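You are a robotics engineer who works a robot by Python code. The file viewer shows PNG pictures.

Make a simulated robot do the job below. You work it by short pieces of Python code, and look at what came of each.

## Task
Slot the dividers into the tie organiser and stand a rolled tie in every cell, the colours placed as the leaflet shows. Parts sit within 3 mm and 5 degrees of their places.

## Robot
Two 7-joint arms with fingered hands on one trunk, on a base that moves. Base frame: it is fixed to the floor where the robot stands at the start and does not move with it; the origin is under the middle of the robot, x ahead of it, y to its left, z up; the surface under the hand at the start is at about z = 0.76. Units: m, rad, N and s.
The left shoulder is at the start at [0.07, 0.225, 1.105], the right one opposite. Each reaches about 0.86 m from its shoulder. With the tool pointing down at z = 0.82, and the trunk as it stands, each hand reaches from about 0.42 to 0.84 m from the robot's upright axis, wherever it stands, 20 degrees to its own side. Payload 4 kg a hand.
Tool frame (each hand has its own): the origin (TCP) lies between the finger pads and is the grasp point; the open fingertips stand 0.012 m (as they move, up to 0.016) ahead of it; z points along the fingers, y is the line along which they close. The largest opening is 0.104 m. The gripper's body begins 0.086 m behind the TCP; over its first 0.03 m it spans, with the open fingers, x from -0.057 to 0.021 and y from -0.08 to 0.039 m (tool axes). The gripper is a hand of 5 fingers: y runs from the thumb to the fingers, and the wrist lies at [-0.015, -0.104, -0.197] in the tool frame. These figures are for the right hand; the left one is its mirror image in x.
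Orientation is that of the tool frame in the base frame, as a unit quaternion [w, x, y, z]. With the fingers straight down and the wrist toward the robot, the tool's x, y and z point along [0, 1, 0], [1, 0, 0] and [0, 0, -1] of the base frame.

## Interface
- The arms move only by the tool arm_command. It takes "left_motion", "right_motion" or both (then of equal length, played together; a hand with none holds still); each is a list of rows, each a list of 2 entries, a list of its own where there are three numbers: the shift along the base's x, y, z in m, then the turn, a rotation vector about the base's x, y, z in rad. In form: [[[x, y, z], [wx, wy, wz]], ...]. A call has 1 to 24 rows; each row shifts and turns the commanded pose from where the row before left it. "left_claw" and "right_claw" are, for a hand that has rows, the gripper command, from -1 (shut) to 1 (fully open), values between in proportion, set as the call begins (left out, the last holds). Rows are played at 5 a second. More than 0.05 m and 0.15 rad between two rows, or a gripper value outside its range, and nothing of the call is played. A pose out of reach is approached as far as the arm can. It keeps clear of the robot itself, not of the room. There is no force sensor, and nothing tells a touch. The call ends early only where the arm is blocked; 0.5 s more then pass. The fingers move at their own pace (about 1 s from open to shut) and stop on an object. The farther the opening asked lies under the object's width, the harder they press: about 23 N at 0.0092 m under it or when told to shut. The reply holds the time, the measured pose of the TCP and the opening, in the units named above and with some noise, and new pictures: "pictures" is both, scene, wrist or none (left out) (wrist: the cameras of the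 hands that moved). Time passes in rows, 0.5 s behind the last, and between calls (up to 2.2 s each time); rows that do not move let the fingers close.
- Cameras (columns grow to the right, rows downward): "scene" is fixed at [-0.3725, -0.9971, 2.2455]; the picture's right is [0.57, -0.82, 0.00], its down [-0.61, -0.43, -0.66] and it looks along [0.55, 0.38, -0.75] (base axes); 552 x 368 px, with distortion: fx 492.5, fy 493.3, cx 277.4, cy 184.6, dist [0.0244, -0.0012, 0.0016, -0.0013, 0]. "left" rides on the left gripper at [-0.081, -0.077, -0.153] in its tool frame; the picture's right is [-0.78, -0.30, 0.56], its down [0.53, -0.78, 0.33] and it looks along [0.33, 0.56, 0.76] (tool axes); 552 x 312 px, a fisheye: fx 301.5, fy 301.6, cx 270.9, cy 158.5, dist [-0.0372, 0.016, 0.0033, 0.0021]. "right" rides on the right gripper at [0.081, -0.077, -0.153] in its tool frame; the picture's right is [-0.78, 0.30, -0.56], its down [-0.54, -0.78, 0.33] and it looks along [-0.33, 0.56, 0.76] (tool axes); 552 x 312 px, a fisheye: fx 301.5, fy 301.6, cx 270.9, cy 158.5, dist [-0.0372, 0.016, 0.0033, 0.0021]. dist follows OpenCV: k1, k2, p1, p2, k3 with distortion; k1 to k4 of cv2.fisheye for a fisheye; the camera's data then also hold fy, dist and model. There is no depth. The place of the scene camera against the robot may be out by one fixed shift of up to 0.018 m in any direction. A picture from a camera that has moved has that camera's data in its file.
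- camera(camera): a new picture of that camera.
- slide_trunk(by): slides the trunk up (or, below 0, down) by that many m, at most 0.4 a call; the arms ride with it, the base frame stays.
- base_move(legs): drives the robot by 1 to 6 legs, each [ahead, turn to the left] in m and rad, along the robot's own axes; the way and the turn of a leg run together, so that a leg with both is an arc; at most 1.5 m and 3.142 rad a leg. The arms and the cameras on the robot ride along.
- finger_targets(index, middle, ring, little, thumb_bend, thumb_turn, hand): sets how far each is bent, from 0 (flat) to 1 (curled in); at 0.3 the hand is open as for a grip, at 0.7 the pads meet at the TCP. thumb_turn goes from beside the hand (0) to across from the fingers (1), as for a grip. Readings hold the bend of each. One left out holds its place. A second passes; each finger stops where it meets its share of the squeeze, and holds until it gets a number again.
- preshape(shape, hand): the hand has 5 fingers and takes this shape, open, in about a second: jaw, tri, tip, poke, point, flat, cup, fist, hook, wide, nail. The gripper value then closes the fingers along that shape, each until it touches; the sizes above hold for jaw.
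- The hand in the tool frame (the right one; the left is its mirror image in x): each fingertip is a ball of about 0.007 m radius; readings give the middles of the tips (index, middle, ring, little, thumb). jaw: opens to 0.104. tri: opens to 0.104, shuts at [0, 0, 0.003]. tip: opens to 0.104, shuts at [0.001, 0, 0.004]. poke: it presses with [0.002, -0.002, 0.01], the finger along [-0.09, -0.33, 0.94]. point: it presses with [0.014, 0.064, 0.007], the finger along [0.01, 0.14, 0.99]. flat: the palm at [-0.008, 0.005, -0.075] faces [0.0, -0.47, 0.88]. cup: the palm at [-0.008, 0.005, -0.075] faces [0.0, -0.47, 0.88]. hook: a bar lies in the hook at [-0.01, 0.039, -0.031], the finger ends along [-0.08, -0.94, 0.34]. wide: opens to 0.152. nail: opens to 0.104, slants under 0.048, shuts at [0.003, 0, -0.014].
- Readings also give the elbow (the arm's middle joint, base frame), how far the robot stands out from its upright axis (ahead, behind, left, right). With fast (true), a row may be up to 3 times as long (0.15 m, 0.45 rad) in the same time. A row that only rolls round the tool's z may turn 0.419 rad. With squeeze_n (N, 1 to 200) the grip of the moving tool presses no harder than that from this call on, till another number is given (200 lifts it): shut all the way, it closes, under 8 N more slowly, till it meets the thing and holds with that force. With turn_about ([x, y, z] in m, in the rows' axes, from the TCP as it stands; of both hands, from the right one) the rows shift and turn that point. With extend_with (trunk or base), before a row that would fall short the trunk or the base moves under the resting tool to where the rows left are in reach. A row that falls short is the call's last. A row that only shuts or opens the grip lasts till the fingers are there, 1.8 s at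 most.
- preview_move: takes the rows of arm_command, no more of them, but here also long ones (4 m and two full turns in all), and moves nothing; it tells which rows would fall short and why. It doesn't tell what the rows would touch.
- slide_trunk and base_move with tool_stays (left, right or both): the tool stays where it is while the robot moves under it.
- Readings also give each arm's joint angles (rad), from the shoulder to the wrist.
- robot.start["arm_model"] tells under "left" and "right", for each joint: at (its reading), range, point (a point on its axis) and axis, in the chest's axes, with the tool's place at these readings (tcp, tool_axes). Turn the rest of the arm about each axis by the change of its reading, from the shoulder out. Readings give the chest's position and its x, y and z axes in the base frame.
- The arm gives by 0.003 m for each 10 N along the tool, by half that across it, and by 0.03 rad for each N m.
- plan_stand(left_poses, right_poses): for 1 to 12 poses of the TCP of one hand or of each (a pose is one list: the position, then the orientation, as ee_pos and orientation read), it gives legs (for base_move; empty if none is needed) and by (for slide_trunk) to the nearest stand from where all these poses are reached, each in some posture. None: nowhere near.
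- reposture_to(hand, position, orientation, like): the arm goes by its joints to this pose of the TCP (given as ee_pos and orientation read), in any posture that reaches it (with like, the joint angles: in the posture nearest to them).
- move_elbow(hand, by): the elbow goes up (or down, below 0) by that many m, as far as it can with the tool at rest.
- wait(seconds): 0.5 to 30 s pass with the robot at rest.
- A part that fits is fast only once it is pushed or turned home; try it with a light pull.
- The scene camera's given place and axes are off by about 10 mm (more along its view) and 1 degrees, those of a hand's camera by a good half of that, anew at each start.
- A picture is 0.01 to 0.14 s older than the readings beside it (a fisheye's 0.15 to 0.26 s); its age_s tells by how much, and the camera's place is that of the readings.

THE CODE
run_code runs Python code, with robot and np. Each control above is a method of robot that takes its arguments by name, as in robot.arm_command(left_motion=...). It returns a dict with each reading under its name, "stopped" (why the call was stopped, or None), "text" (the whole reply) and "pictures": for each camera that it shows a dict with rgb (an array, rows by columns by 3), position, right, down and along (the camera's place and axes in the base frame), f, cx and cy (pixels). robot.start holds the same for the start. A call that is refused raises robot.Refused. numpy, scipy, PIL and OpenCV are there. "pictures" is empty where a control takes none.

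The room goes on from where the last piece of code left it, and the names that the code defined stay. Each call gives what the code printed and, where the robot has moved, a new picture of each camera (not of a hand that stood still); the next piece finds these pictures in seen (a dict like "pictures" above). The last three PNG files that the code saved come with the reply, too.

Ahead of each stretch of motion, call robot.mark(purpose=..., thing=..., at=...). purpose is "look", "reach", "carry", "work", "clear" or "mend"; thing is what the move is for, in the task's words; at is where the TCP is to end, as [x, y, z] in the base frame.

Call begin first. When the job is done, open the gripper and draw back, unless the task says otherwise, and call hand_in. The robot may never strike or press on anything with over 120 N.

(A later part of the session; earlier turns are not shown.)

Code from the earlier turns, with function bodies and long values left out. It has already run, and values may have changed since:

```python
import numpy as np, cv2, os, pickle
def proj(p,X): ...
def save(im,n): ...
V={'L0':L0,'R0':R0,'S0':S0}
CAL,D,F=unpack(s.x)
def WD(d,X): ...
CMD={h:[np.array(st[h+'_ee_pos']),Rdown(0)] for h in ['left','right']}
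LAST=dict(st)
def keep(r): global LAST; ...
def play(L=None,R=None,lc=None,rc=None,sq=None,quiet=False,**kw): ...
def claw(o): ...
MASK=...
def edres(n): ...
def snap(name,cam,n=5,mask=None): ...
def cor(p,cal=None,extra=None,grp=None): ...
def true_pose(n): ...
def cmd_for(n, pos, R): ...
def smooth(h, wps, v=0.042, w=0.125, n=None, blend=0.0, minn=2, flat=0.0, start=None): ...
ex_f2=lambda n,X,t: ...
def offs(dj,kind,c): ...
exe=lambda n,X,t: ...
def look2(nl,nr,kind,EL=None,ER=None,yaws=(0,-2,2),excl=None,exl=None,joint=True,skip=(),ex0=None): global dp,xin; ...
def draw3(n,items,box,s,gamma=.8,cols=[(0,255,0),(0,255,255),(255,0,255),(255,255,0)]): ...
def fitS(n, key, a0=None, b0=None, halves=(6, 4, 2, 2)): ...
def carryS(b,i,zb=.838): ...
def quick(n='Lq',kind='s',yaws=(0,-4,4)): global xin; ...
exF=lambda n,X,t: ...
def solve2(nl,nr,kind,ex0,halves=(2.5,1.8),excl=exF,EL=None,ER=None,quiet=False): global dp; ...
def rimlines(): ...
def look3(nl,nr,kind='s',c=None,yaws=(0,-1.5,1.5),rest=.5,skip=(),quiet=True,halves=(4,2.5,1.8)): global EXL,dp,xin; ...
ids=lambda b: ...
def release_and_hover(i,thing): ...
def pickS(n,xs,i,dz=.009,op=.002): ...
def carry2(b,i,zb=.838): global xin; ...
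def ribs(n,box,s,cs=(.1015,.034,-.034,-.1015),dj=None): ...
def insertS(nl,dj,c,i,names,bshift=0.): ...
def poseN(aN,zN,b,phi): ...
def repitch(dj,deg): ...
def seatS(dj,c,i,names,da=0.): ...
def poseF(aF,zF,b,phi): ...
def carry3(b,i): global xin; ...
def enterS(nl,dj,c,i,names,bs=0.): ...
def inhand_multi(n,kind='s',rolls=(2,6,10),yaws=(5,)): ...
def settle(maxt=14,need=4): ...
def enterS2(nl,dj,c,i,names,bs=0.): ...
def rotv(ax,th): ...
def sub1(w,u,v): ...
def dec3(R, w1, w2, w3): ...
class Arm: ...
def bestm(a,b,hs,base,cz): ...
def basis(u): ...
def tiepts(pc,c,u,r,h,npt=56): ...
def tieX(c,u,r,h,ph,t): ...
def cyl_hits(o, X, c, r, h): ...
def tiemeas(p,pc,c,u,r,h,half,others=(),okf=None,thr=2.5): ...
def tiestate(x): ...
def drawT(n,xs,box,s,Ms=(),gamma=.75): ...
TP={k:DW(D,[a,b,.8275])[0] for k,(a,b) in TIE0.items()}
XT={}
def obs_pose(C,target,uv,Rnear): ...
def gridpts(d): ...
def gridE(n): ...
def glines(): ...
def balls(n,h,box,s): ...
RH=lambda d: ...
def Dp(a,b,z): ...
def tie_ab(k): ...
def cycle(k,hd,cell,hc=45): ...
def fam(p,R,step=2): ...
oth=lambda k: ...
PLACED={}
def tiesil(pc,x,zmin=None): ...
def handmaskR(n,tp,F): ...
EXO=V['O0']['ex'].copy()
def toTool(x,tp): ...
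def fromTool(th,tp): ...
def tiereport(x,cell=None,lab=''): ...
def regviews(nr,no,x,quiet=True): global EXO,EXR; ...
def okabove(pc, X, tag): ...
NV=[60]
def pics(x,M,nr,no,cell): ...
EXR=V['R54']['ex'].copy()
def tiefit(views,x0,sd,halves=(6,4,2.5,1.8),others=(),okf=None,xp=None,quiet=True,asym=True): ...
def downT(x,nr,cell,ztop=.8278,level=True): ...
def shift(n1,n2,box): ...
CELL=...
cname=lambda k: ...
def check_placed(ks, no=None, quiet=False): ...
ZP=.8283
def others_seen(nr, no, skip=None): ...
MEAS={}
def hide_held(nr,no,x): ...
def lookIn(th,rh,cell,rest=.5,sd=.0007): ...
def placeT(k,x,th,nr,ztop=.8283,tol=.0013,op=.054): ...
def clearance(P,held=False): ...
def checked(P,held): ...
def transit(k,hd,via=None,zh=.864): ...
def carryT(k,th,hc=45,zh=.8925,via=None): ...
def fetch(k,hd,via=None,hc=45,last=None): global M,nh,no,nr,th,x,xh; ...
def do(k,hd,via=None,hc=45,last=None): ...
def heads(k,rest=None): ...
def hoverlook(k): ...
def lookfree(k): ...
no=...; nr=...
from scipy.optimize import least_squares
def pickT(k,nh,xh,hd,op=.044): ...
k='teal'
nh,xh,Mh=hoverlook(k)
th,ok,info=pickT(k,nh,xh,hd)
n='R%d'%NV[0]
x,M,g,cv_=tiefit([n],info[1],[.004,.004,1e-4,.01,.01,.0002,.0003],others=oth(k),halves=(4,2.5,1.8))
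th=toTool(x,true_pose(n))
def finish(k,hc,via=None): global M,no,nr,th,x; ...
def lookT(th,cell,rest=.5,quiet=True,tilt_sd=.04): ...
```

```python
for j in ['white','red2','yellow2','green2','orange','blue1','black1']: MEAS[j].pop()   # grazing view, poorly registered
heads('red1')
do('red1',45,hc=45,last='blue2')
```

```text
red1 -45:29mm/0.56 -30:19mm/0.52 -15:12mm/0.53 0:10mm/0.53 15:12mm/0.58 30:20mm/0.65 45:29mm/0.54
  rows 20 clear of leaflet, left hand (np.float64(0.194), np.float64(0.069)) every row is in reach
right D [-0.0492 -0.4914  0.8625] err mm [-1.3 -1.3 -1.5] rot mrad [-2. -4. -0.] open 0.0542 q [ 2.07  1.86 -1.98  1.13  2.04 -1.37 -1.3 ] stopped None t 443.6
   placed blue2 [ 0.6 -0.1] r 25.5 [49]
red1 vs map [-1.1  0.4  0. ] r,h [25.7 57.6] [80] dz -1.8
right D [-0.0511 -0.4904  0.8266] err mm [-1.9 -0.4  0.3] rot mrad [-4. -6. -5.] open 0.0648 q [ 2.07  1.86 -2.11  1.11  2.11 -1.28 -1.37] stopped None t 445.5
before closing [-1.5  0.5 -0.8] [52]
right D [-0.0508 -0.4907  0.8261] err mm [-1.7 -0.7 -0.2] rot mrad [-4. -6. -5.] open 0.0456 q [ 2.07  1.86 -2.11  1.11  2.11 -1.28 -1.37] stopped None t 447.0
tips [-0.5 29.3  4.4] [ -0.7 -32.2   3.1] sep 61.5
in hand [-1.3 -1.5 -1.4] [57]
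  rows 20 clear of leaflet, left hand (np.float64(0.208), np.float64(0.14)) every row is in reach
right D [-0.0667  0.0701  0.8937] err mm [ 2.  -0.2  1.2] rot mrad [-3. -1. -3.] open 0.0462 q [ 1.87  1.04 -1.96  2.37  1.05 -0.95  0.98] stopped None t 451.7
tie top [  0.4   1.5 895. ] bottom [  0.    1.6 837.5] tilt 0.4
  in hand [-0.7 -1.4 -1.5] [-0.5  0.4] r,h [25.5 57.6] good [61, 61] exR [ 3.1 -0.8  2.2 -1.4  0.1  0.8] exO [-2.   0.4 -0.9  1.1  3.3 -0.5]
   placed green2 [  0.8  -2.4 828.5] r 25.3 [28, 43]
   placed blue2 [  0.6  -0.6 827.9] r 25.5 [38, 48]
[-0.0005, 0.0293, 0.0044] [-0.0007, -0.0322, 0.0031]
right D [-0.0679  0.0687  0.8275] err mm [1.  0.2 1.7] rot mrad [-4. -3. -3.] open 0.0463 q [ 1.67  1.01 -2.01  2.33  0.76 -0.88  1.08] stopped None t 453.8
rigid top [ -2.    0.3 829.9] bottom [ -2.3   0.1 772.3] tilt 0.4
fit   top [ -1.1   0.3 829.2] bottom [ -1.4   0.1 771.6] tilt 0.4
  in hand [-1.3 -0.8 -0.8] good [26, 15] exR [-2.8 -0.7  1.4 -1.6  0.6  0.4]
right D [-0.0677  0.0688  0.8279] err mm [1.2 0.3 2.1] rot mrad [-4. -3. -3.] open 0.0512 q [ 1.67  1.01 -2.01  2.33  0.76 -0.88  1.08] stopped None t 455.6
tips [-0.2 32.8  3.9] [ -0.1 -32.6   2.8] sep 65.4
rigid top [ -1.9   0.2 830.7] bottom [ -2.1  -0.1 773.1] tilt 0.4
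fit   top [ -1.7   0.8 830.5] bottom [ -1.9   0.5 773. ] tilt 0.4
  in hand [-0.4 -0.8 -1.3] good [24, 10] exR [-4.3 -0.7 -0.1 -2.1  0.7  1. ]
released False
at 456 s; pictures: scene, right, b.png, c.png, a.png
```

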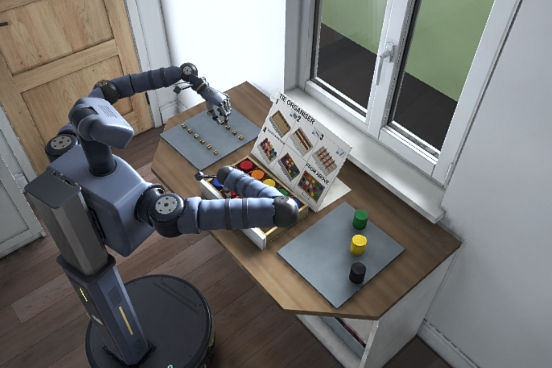

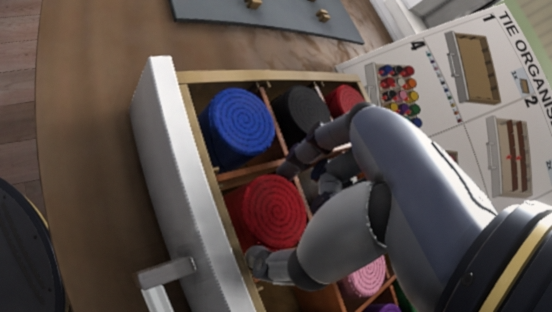

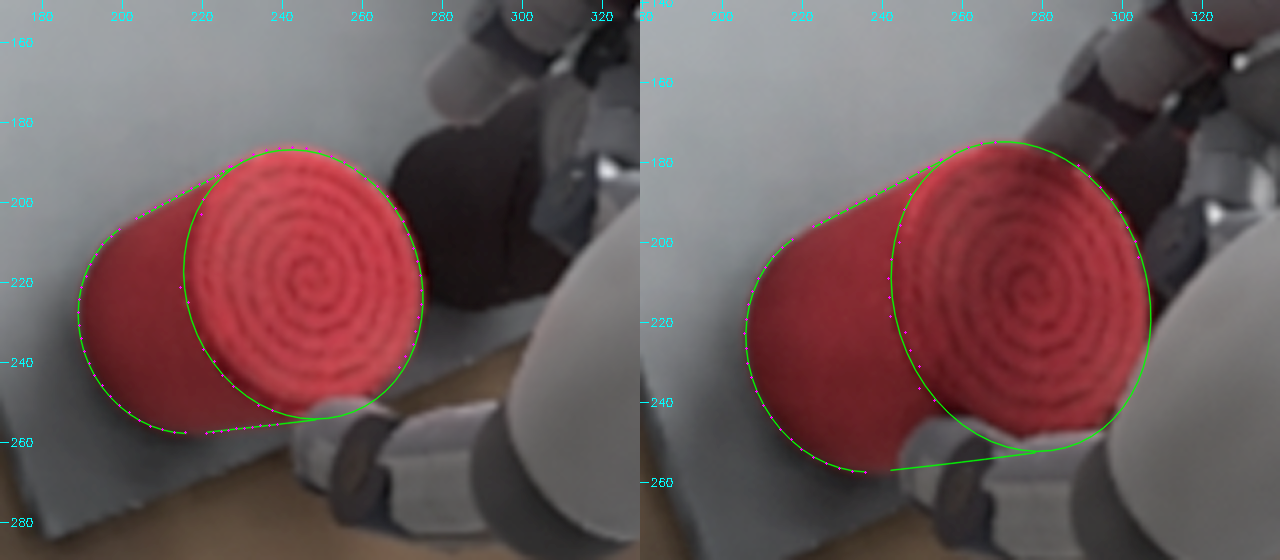

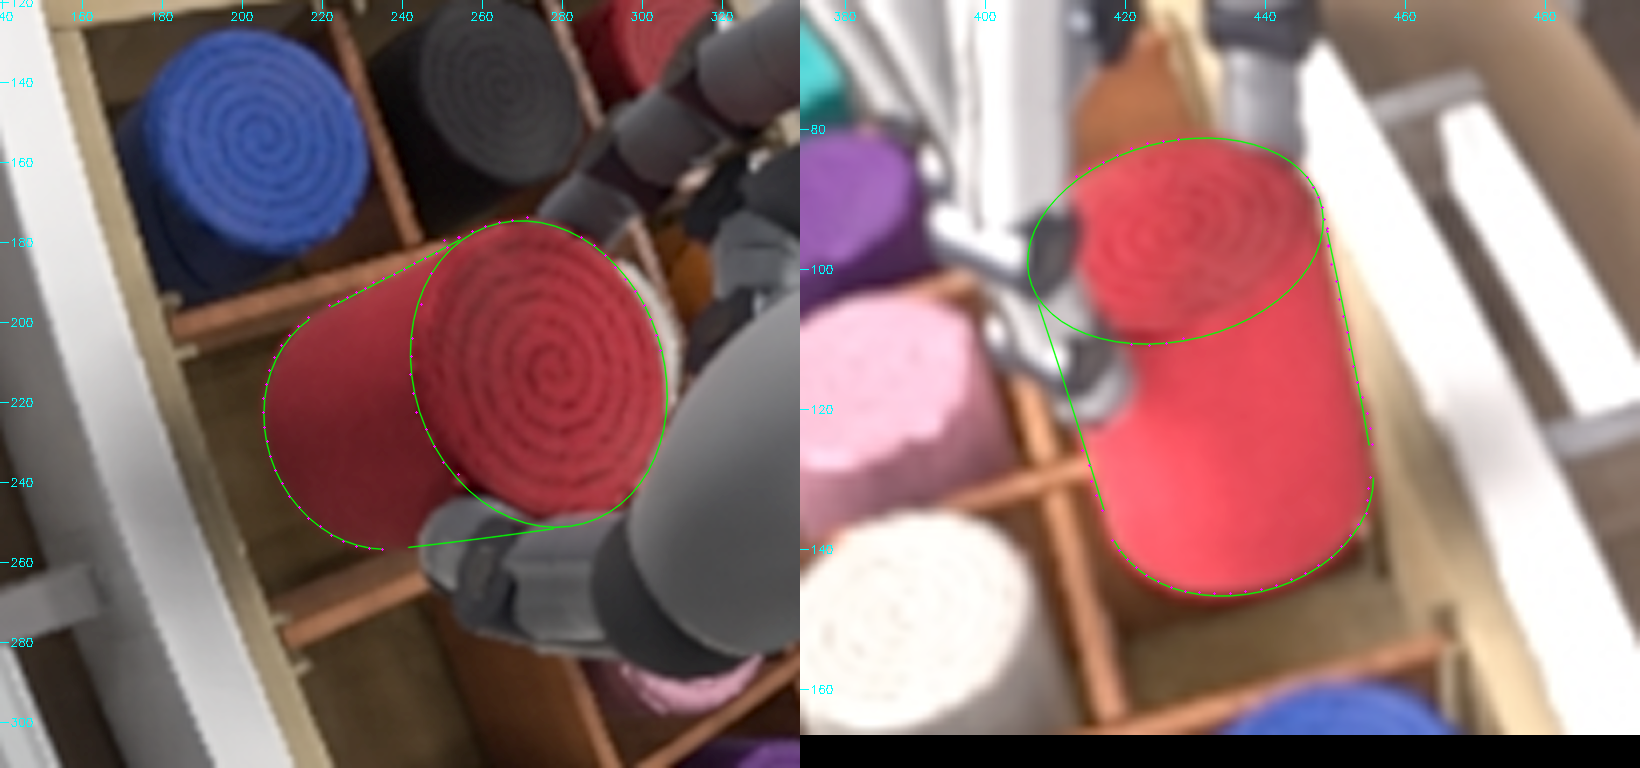

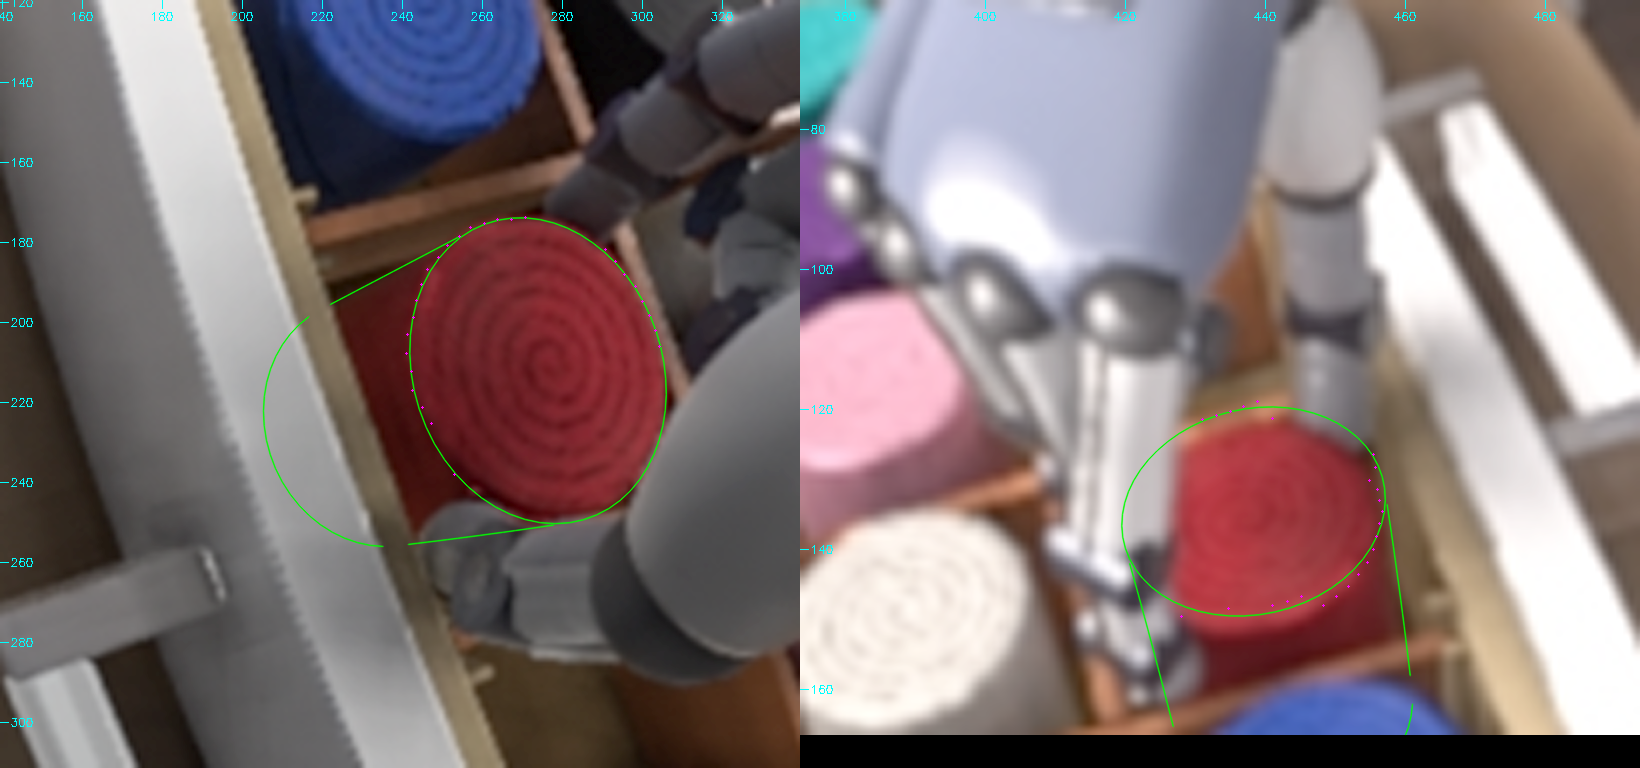

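```python
MEAS['green2'].pop();PLACED['red1'][2]=ZP
heads('black2')
k='black2';transit(k,45);no,Ms=check_placed(['red1','blue2','black1','white','pink','purple','teal','red2','orange','yellow2','green2','blue1'])
print((V[no]['ex']*1000).round(1));edres(no)
save(drawT(no,[m[0] for m in Ms],[300,40,510,250],6),'a.png')
```

```text
black2 -45:85mm/0.82 -30:74mm/0.78 -15:63mm/0.77 0:53mm/0.79 15:45mm/0.83 30:40mm/0.77 45:39mm/0.60
  rows 19 clear of leaflet, left hand (np.float64(0.164), np.float64(0.152)) every row is in reach
right D [ 0.0391 -0.4902  0.8647] err mm [-0.1  0.3  0.7] rot mrad [-2. -4. -3.] open 0.0541 q [ 1.84  1.49 -2.11  0.74  2.44 -1.29 -1.47] stopped None t 459.8
   placed red1 [-0.2  1.7] r 25.3 [48]
   placed blue2 [ 0.6 -0.2] r 25.5 [49]
   placed black1 [-0.4  0.6] r 25.5 [41]
   placed white [ 0.3 -0.7] r 25.4 [50]
   placed pink [-0.6 -2.1] r 25.6 [48]
   placed purple [ 1.3 -1.2] r 25.4 [54]
   placed teal [-1.7 -0.3] r 25.4 [51]
   placed red2 [-0.1  0.5] r 25.3 [53]
   placed orange [-0.9 -1.4] r 25.4 [50]
   placed yellow2 [-0.1 -1.8] r 25.5 [49]
   placed green2 [-0.3 -1.3] r 25.3 [50]
   placed blue1 [ 1.  -0.5] r 25.4 [51]
[ 2.3 -1.9 -1.6  0.7  2.8  0.7]
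O150 [('BLi-BRi', 35, -0.14), ('FLi-FRi', 22, 0.27), ('BLi-FLi', 30, 0.24), ('BRi-FRi', 17, -0.18), ('BLo-FLo', 26, 0.39), ('BRo-FRo', 11, 0.47), ('PLf-PRf', 41, -0.43), ('s0-N-s0-F', 26, 0.6), ('s1-N-s1-F', 17, 0.3), ('s2-N-s2-F', 15, 0.07), ('s3-N-s3-F', 9, -0.32), ('l0+L-l0+R', 31, 0.12), ('l1+L-l1+R', 30, 0.3)]
at 460 s; pictures: scene, right, a.png
```

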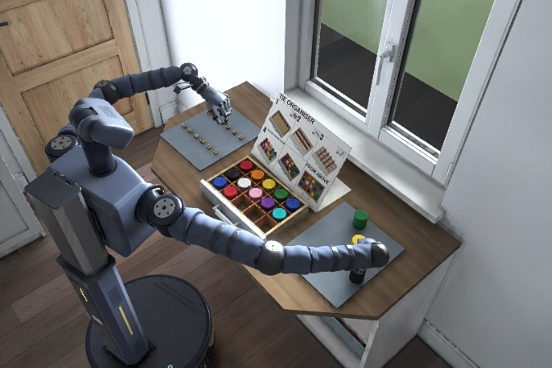

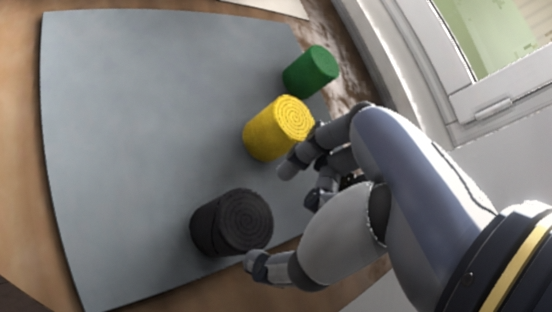

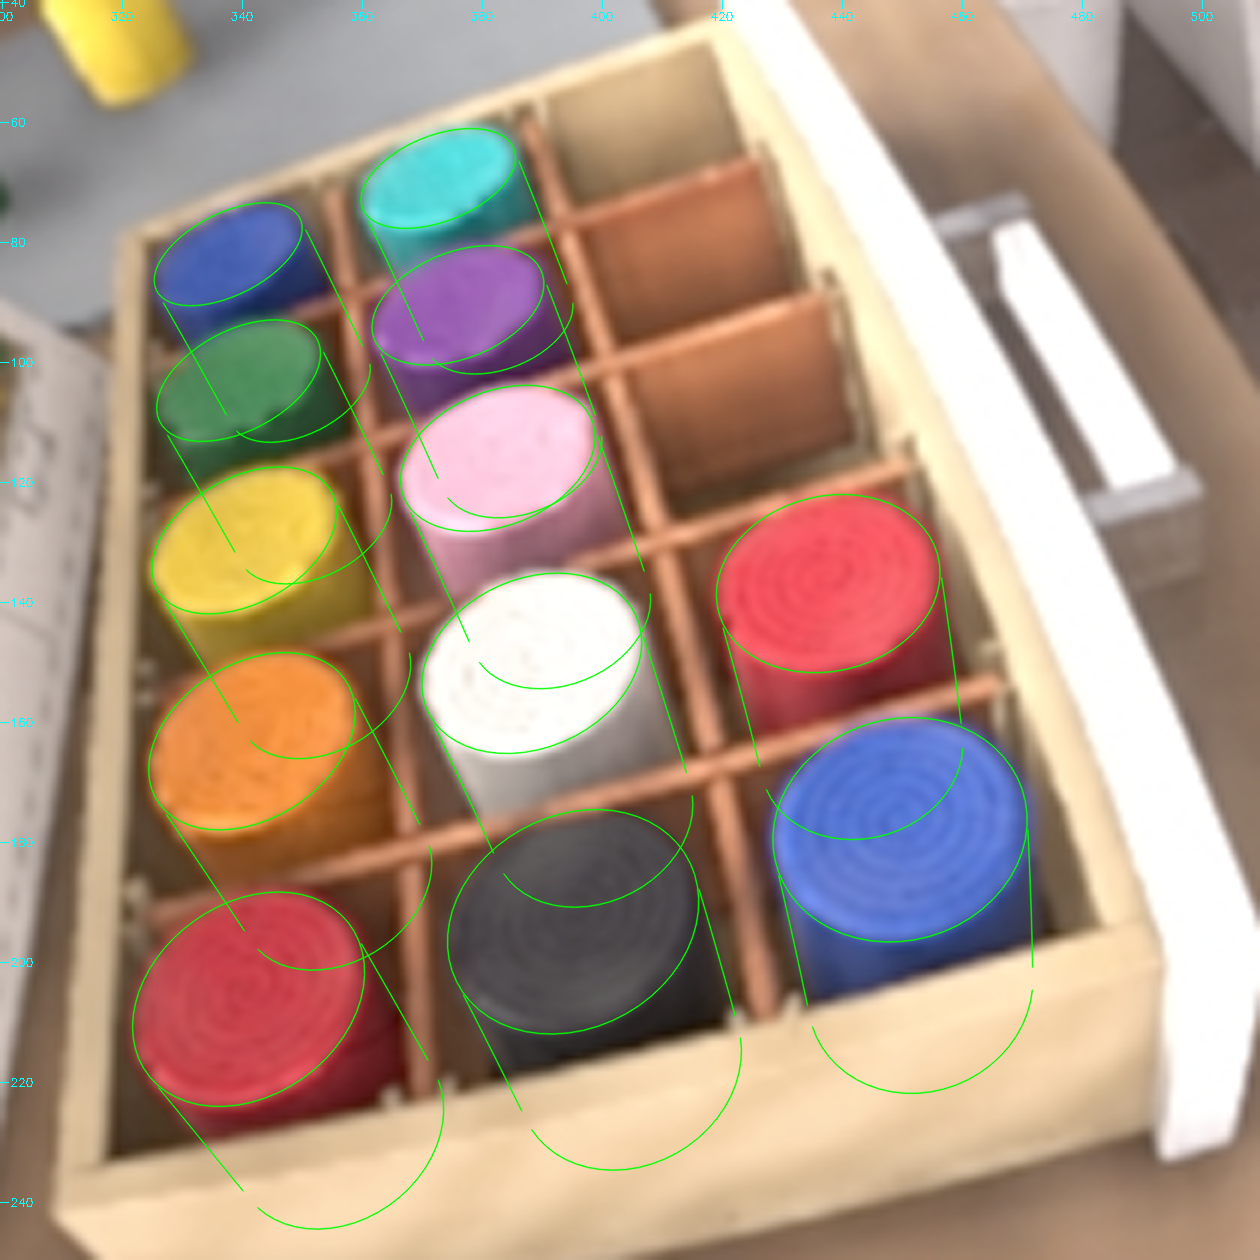

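```python
def rest_of(k,hd,hc,via=None):
    global nh,xh,th
    nh,xh,Mh=hoverlook(k)
    if np.linalg.norm(xh[:2]-XT[k][:2])>.006 or sum(len(m[1]) for m in Mh)<35:
        save(drawT(nh,[xh],[150,140,350,312],5,[Mh]),'a.png');raise RuntimeError('hover fit')
    th,ok,info=pickT(k,nh,xh,hd)
    save(np.hstack([drawT(nh,[xh],[170,150,330,290],4,[Mh]),drawT(info[0],[info[1]],[180,140,340,280],4,[info[2]])]),'b.png')
    assert ok,'grip'
    finish(k,hc,via)
rest_of('black2',45,45)
```

```text
black2 vs map [-1.3 -0.8 -0. ] r,h [25.2 57.6] [71] dz 1.9
right D [ 0.0393 -0.4924  0.826 ] err mm [ 1.  -1.6  0.2] rot mrad [-1. -4. -3.] open 0.0642 q [ 1.66  1.44 -2.14  0.66  2.65 -1.24 -1.6 ] stopped None t 461.9
before closing [ 1.7  0.2 -1.5] [50]
right D [ 0.0381 -0.4904  0.826 ] err mm [ 1.  -0.5  0.2] rot mrad [-1. -4. -3.] open 0.0642 q [ 1.67  1.45 -2.14  0.68  2.63 -1.23 -1.58] stopped None t 462.3
right D [ 0.0383 -0.4908  0.8257] err mm [ 1.1 -0.9 -0.1] rot mrad [-1. -4. -3.] open 0.0452 q [ 1.67  1.44 -2.14  0.68  2.63 -1.23 -1.59] stopped None t 463.6
tips [ 0.3 27.9  4. ] [  0.2 -31.2   2.5] sep 59.1
in hand [ 1.2 -1.1 -1.9] [49]
  rows 18 clear of leaflet, left hand (np.float64(0.175), np.float64(0.192)) every row is in reach
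right D [-0.0662 -0.0012  0.892 ] err mm [ 0.7 -1.5 -0.5] rot mrad [3. 1. 1.] open 0.0439 q [ 1.72  1.34 -1.82  2.4   1.14 -0.93  0.65] stopped None t 467.8
tie top [  5.3   0.6 891.4] bottom [  5.4   3.7 833.9] tilt 3.1
  in hand [-2.6  3.2  1.4] [-2.  -2.3] r,h [25.3 57.6] good [16, 34] exR [ 0.1  0.8  1.7 -0.7  1.8  0.3] exO [-0.6 -0.4 -1.5  0.9  3.3 -0.1]
Traceback (most recent call last):
  File "code183", line 11, in <module>
    rest_of('black2',45,45)
    ~~~~~~~^^^^^^^^^^^^^^^^
  File "code183", line 10, in rest_of
    finish(k,hc,via)
    ~~~~~~^^^^^^^^^^
  File "code179", line 5, in finish
    x,th,M,nr,no=lookT(th,CELL[k]);pics(x,M,nr,no,CELL[k]);hide_held(nr,no,x);others_seen(nr,no)
                 ~~~~~^^^^^^^^^^^^
  File "code180", line 9, in lookT
    assert g[0]>=30,'tie not seen in the hand'
           ^^^^^^^^
AssertionError: tie not seen in the hand
at 468 s; pictures: scene, right, b.png
```

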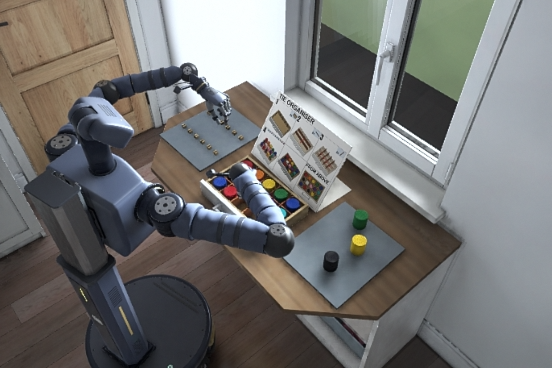

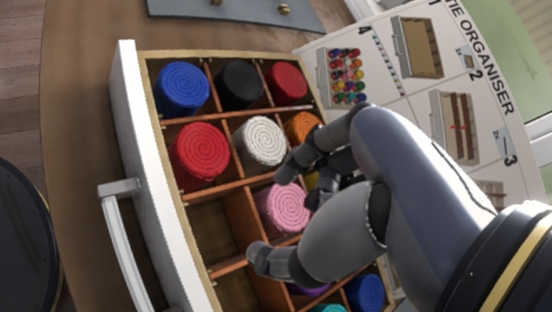

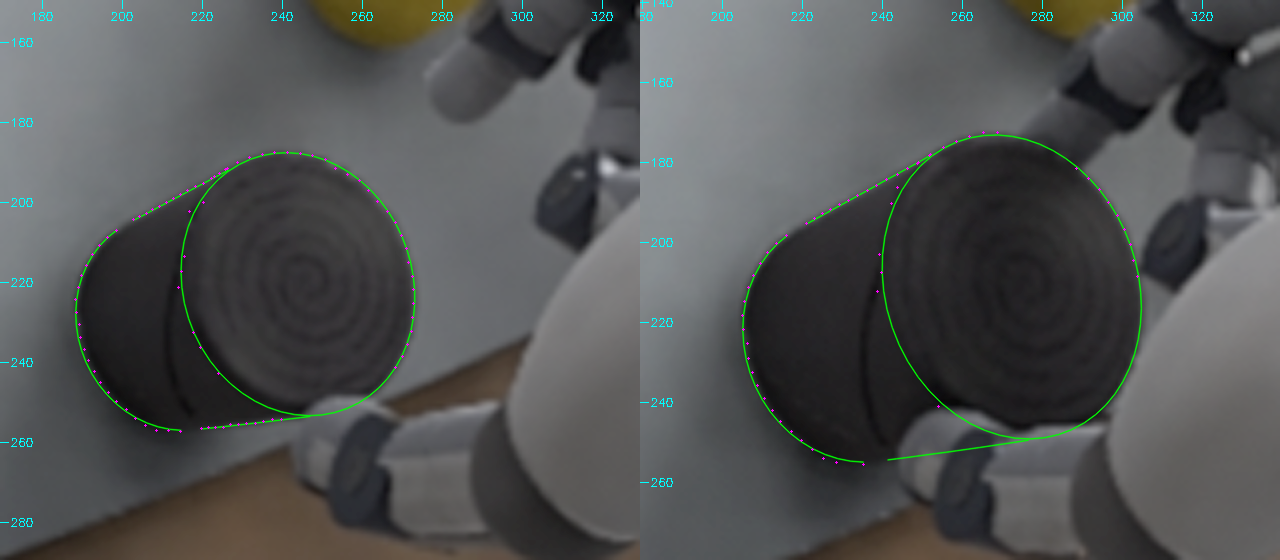

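```python
print(LAST['right_fingertips'][0],LAST['right_fingertips'][4],LAST['right_opening'],LAST['right_bend'])
NV[0]+=1;ns='S%d'%NV[0];snap(ns,'scene',n=6);V[ns]['tmask']=np.zeros(V[ns]['rgb'].shape[:2],bool)
pc=cor(V[ns]);s=least_squares(lambda v:proj(pc,np.r_[v,.8285])[0]-np.array([331.5,256.5]),XT['black2'][:2]);x0=XT['black2'].copy();x0[:2]=s.x
TP['black2']=x0[:3].copy()
xt,Mt,g,_=tiefit([ns],x0,[.004,.004,1e-4,1e-4,1e-4,1e-4,1e-4],halves=(3,2.5,1.8),others=oth('black2'))
print(WD(D,[x0[:3],xt[:3],XT['black2'][:3]]),g)
XT['black2']=xt.copy();TP['black2']=xt[:3].copy();heads('black2')
save(np.hstack([drawT(ns,[xt,XT['yellow1'],XT['green1']],[305,200,385,280],10),drawT(no,[xt,XT['yellow1']],[300,0,400,80],10)]),'a.png')
```

```text
[0.0003, 0.0279, 0.004] [0.0002, -0.0298, 0.0034] 0.0439 [0.53, 0.93, 0.95, 0.96, 0.53, 1.0]
[[ 0.0057 -0.3987  0.8285]
 [ 0.0052 -0.3978  0.8285]
 [ 0.0393 -0.4905  0.8285]] [89]
black2 -45:59mm/0.59 -30:51mm/0.61 -15:47mm/0.66 0:47mm/0.66 15:52mm/0.68 30:59mm/0.73 45:69mm/0.66
at 468 s; pictures: a.png
```

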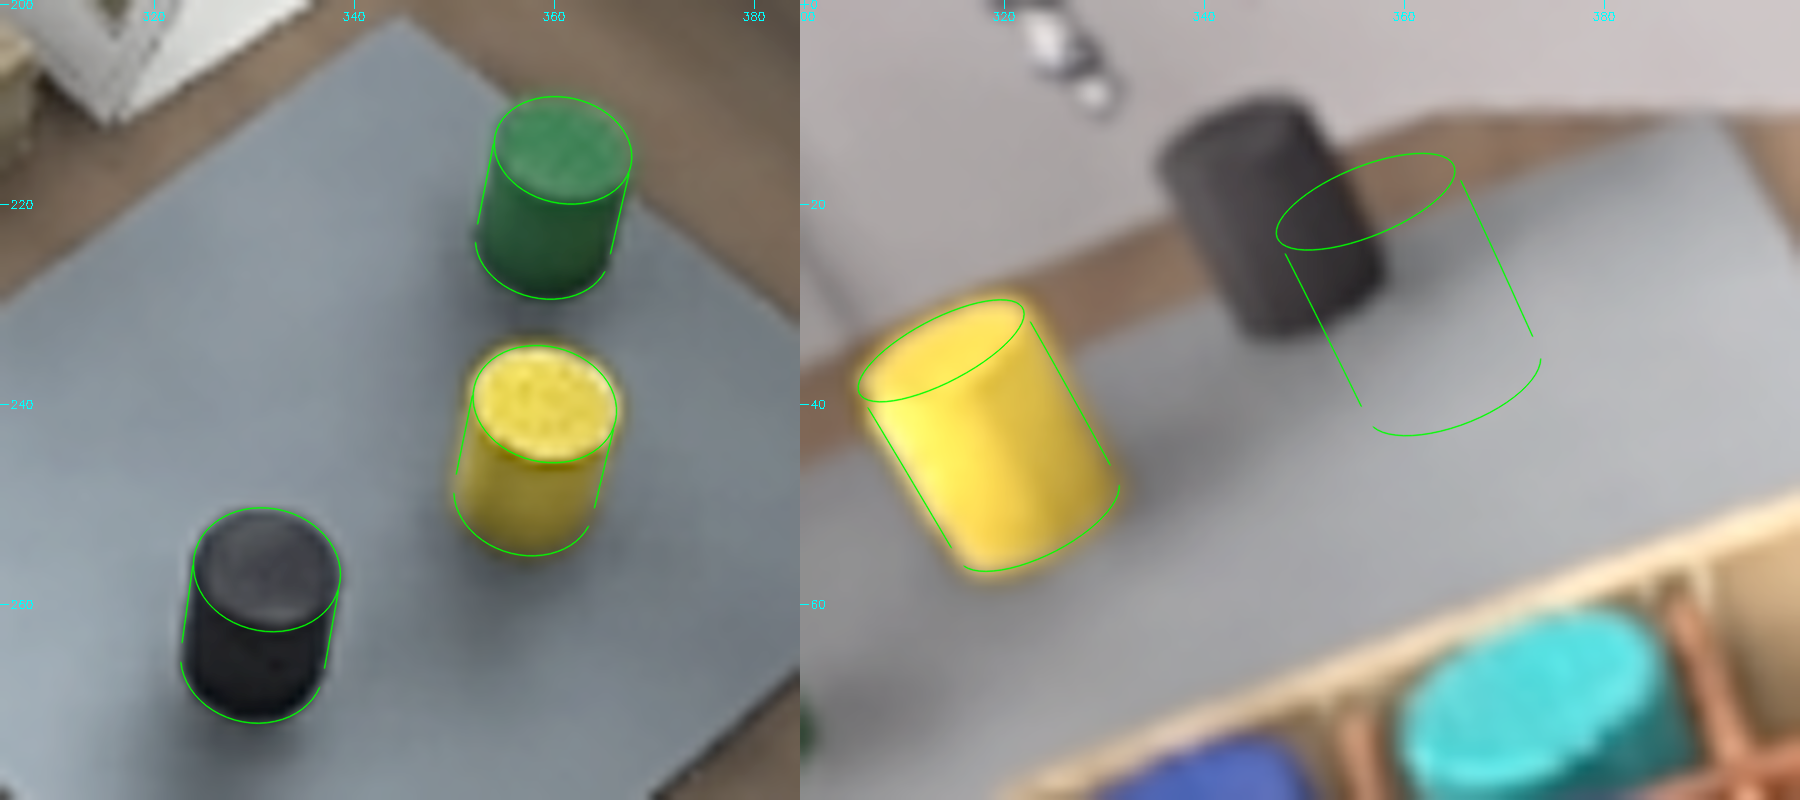

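```python
ZGT=.8252
def pickT(k,nh,xh,hd,op=.030,sq=12):
    want=np.r_[xh[:2],ZGT];pg,Rg=cmd_for(nh,want,RH(hd));pg=want+.3*(pg-want)
    play(R=smooth('right',[(pg,Rg)],n=5),rc=claw(.064))
    NV[0]+=1;n='R%d'%NV[0];snap(n,'right',n=5,mask='Rg');V[n]['tmask']=MASK['Rg'];V[n]['ex']=np.r_[0,0,0,0,0,.0009]
    x,M,g,cv_=tiefit([n],np.r_[xh[:3],0,0,xh[5:]],[.004,.004,1e-4,1e-4,1e-4,.0002,.0003],others=oth(k),halves=(4,2.5,1.8))
    t0=toTool(x,true_pose(n))[0];print('before closing',(t0*1000).round(1),g)
    if .0016<abs(t0[0])<.006 and g[0]>30:
        pg=pg+.8*Rg[:,0]*t0[0];play(R=[(pg,Rg)])
    if t0[2]>-.001: pg=pg-[0,0,min(t0[2]+.0015,.002)]
    play(R=[(pg,Rg)],rc=claw(op),sq=sq);keep(robot.wait(seconds=.5))
    F=np.array(LAST['right_fingertips'])*1000;print('tips',F[0],F[4],'sep',round(F[0][1]-F[4][1],1),LAST['right_opening'],LAST['right_bend'])
    NV[0]+=1;n='R%d'%NV[0];snap(n,'right',n=5,mask='Rg');V[n]['tmask']=MASK['Rg'];V[n]['ex']=np.r_[0,0,0,0,0,.0009]
    x,M,g,cv_=tiefit([n],np.r_[xh[:3],0,0,xh[5:]],[.004,.004,1e-4,.01,.01,.0002,.0003],others=oth(k),halves=(4,2.5,1.8))
    th=toTool(x,true_pose(n));print('in hand',(th[0]*1000).round(1),g)
    ok=56<F[0][1]-F[4][1]<67 and abs(th[0][0])<.004 and -.0055<th[0][2]<.0005
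    return th,ok,(n,x,M)
k='black2';hd=45;R=RH(hd);a,b=tie_ab(k);hov=Dp(a,b,.864);c0,R0=CMD['right'];d=hov-c0;d[2]=0;d/=np.linalg.norm(d)
P=smooth('right',[(np.r_[(hov-.02*d)[:2],.885],R),(hov,R)],v=.045,w=.14,blend=.5,flat=.3);checked(P,False)
robot.mark(purpose='mend',thing=cname(k),at=Dp(a,b,.826).tolist())
play(R=P,rc=claw(.054));keep(robot.wait(seconds=.5))
nh,xh,Mh=hoverlook(k)
assert np.linalg.norm(xh[:2]-XT[k][:2])<.006 and sum(len(m[1]) for m in Mh)>35
th,ok,info=pickT(k,nh,xh,hd)
save(np.hstack([drawT(nh,[xh],[170,150,330,290],5,[Mh]),drawT(info[0],[info[1]],[180,140,340,280],5,[info[2]])]),'b.png');print(ok)
```

```text
rows 12 clear of leaflet, left hand (np.float64(0.18), np.float64(0.198)) every row is in reach
right D [ 0.0073 -0.399   0.8628] err mm [ 1.8 -1.7 -1.2] rot mrad [-2. -4. -3.] open 0.0522 q [ 1.8   1.76 -1.88  1.37  2.1  -1.12 -1.08] stopped None t 471.2
black2 vs map [-1.8  0.2 -0. ] r,h [25.3 57.6] [73] dz -0.9
right D [ 0.0053 -0.3991  0.8242] err mm [ 2.  -2.3 -1. ] rot mrad [-6. -5.  1.] open 0.0631 q [ 1.76  1.74 -1.98  1.35  2.19 -1.02 -1.17] stopped None t 472.9
before closing [ 2.4 -1.  -3.7] [48]
right D [ 0.0026 -0.3966  0.8252] err mm [ 1.  -0.9  0. ] rot mrad [-6. -5.  1.] open 0.0631 q [ 1.76  1.75 -1.98  1.36  2.18 -1.01 -1.17] stopped None t 473.4
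right D [ 0.0027 -0.3969  0.825 ] err mm [ 1.1 -1.2 -0.2] rot mrad [-6. -5.  1.] open 0.0443 q [ 1.76  1.75 -1.98  1.36  2.18 -1.01 -1.17] stopped None t 474.7
tips [-0.2 29.2  3.8] [ -0.3 -29.    3.6] sep 58.2 0.0441 [0.52, 1.0, 1.0, 1.0, 0.54, 1.0]
in hand [-1.7 -0.8 -3.1] [47]
True
at 475 s; pictures: scene, right, b.png
```

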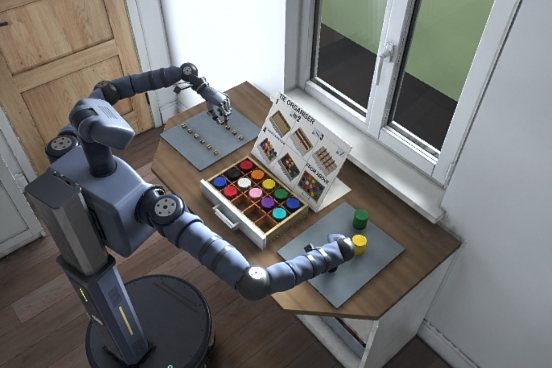

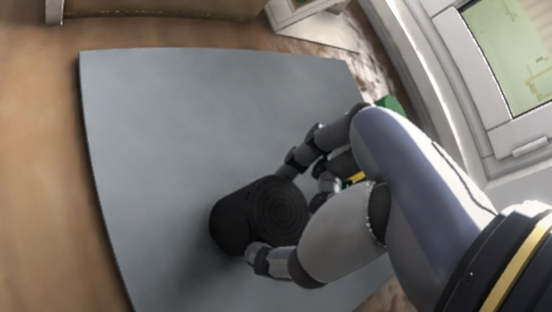

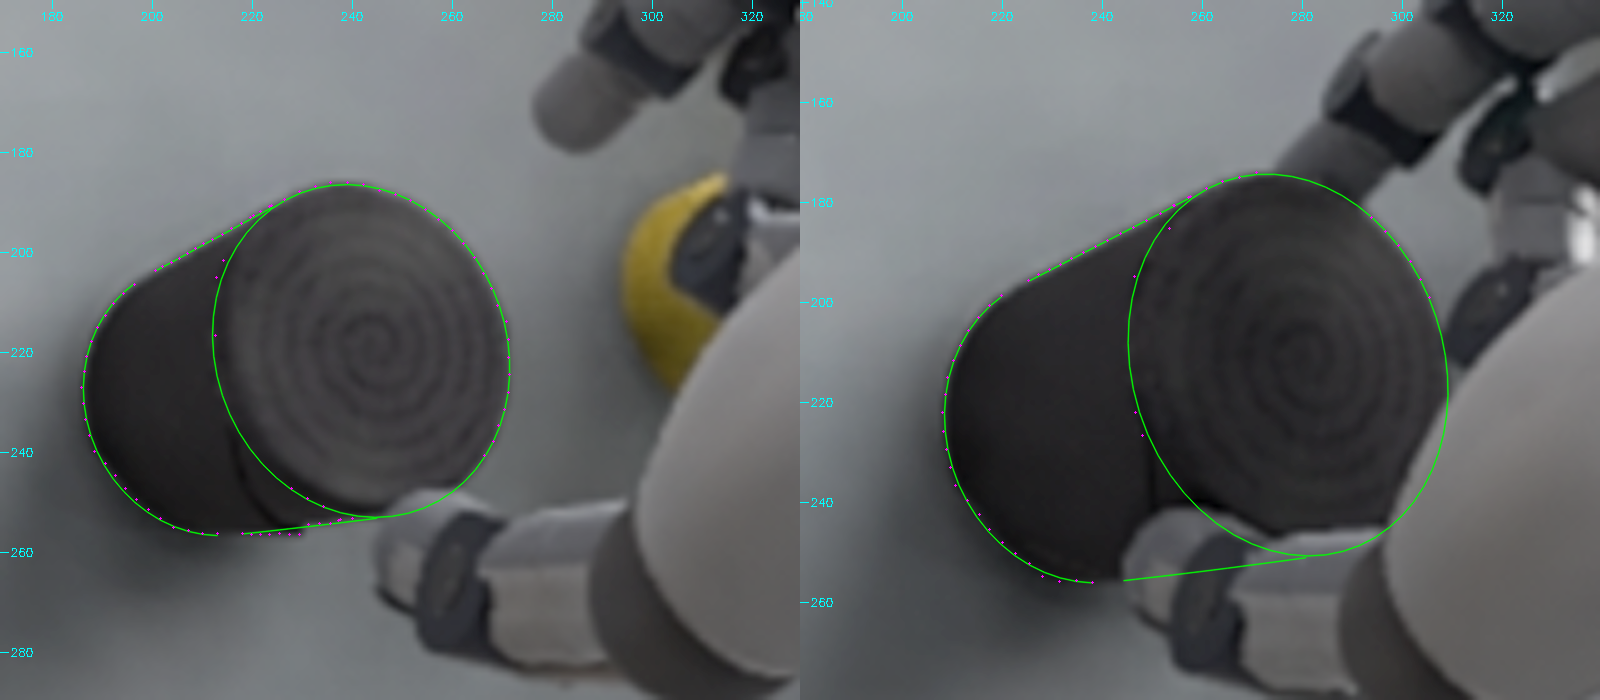

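```python
finish('black2',45)
```

```text
rows 15 clear of leaflet, left hand (np.float64(0.184), np.float64(0.191)) every row is in reach
right D [-0.0681  0.0013  0.8933] err mm [ 1.2 -0.9  0.8] rot mrad [1. 2. 1.] open 0.044 q [ 1.75  1.33 -1.84  2.4   1.15 -0.94  0.66] stopped None t 478.8
tie top [  0.1   0.2 896.1] bottom [ -0.2   0.8 838.6] tilt 0.7
  in hand [-2.  -1.  -3.9] [-0.6 -0.3] r,h [25.4 57.5] good [39, 58] exR [ 0.7  1.   3.6 -1.   1.2  0.4] exO [ 0.4 -0.1 -1.8  1.2  3.   0.2]
   placed white [  0.1  -0.3 828.5] r 25.4 [25, 52]
   placed red2 [  0.2   0.7 828.5] r 25.3 [33, 47]
   placed blue1 [  1.9  -1.  828.6] r 25.4 [33, 43]
   placed blue2 [  0.3  -0.4 828. ] r 25.6 [41, 52]
   placed red1 [ -0.2   1.5 828.4] r 25.1 [39, 50]
[-0.0002, 0.0292, 0.0038] [-0.0003, -0.029, 0.0036]
right D [-0.0683  0.0006  0.8236] err mm [ 0.9 -0.9 -1.1] rot mrad [1. 2. 4.] open 0.044 q [ 1.57  1.3  -1.91  2.36  0.88 -0.82  0.77] stopped None t 481.1
rigid top [ -1.1   0.  830.5] bottom [ -1.4   0.1 773. ] tilt 0.4
fit   top [ -0.5   1.  829.4] bottom [ -0.8   1.1 771.9] tilt 0.4
  in hand [-1.7  0.2 -2.9] good [11, 16] exR [-5.6  1.6 -1.6 -0.6  1.4  3.2]
right D [-0.0675 -0.0001  0.8249] err mm [ 1.6 -1.8  0.2] rot mrad [ 2. -1.  4.] open 0.0505 q [ 1.57  1.3  -1.9   2.36  0.88 -0.82  0.77] stopped None t 483.5
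tips [-0.1 32.2  4.5] [  1.  -31.8   2.9] sep 64.0
rigid top [ -0.3  -0.6 830.9] bottom [ -0.7  -0.4 773.4] tilt 0.4
fit   top [  1.    0.7 828.9] bottom [  0.6   0.9 771.3] tilt 0.5
  in hand [-2.   0.9 -1.9] good [10, 19] exR [-7.7  3.7 -3.  -0.9  0.4  2.4]
released False
at 483 s; pictures: scene, right, c.png, a.png
```

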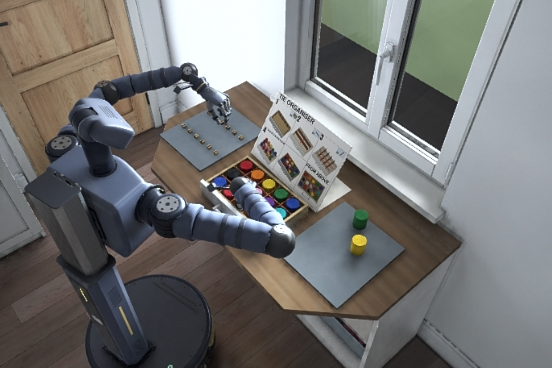

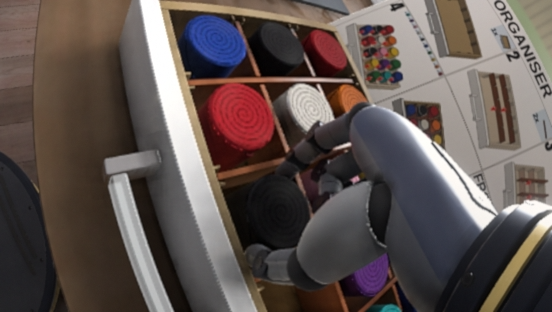

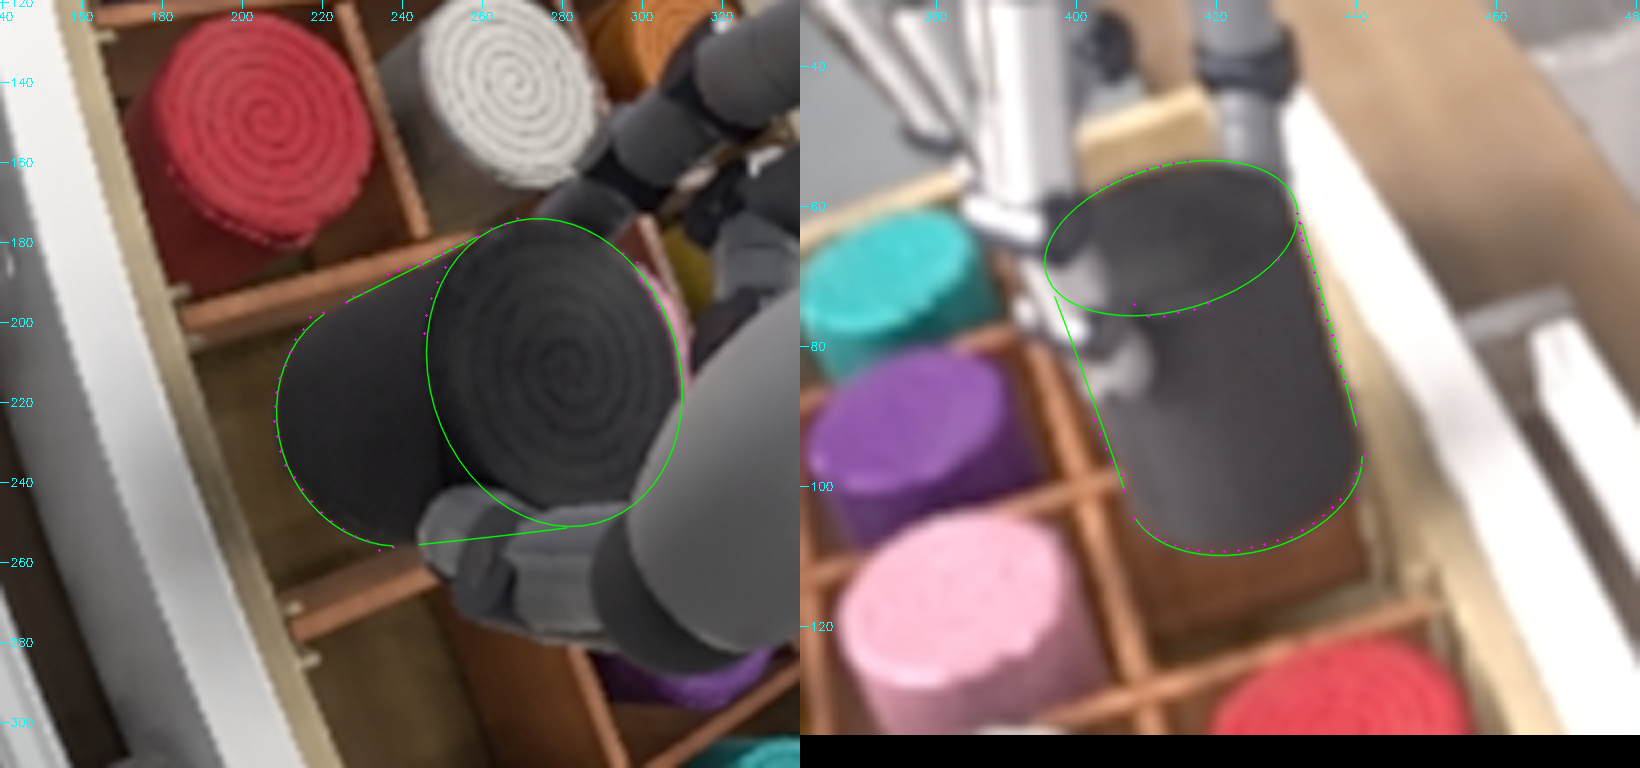

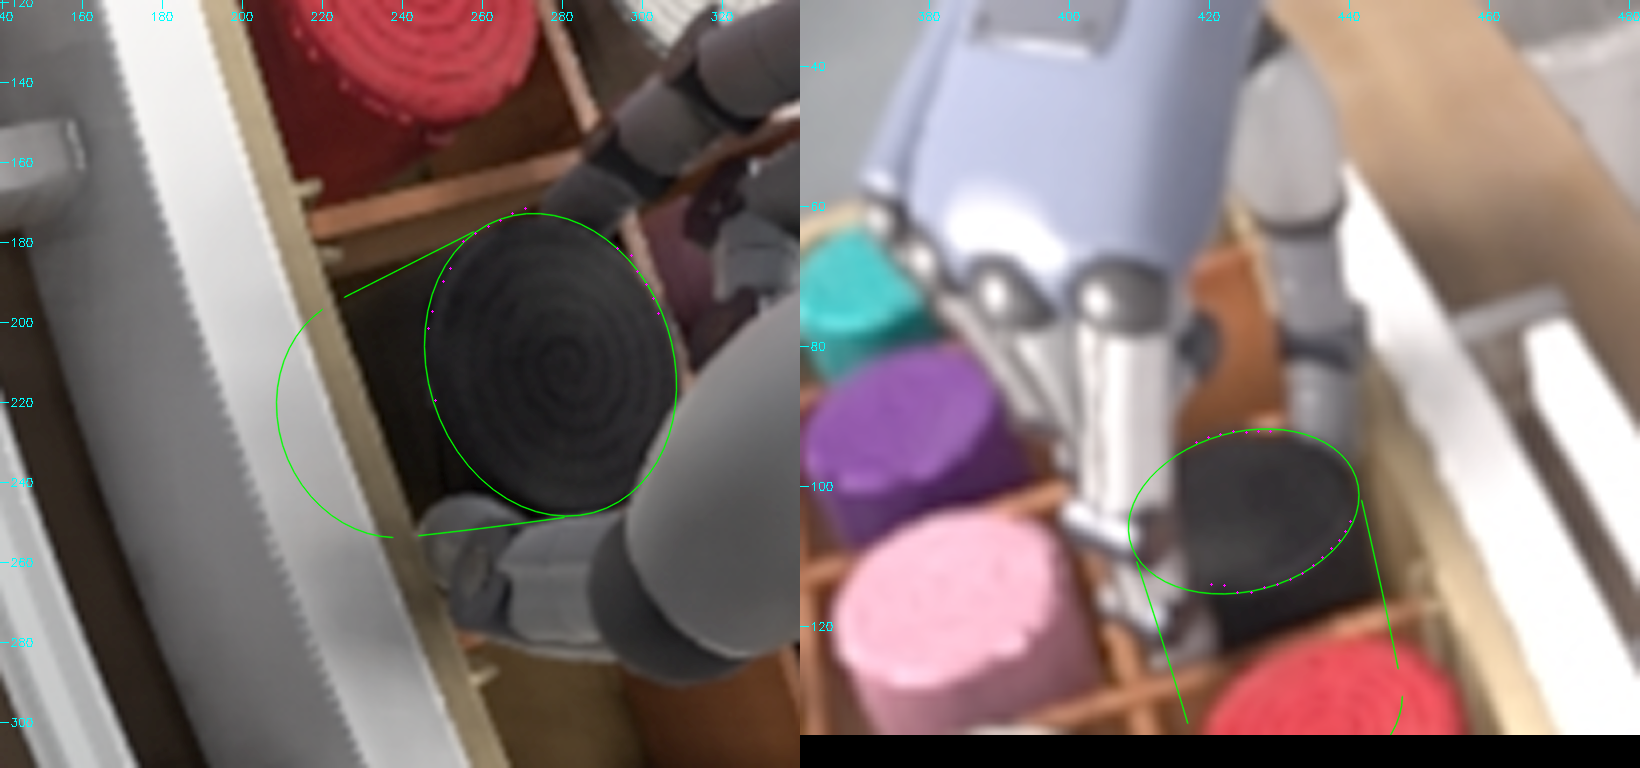

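```python
MEAS['blue1'].pop();PLACED['black2'][2]=ZP
heads('yellow1')
k='yellow1';transit(k,30);no,Ms=check_placed(['black2','red1','pink','white'])
save(drawT(no,[m[0] for m in Ms],[300,40,510,250],5),'a.png')
```

```text
yellow1 -45:82mm/0.76 -30:71mm/0.90 -15:61mm/1.00 0:51mm/1.02 15:43mm/1.01 30:38mm/0.85 45:38mm/0.58
  rows 16 clear of leaflet, left hand (np.float64(0.11), np.float64(0.205)) every row is in reach
right D [ 0.1294 -0.4157  0.8632] err mm [ 0.6 -0.6 -0.8] rot mrad [-1. -2. -1.] open 0.055 q [ 1.49  1.4  -1.66  0.91  2.18 -1.   -0.96] stopped None t 487.1
   placed black2 [1.9 0.6] r 25.4 [39]
   placed red1 [-0.1  1.8] r 25.3 [49]
   placed pink [-0.7 -1.9] r 25.5 [48]
   placed white [ 0.3 -0.6] r 25.4 [52]
at 488 s; pictures: scene, right, a.png
```

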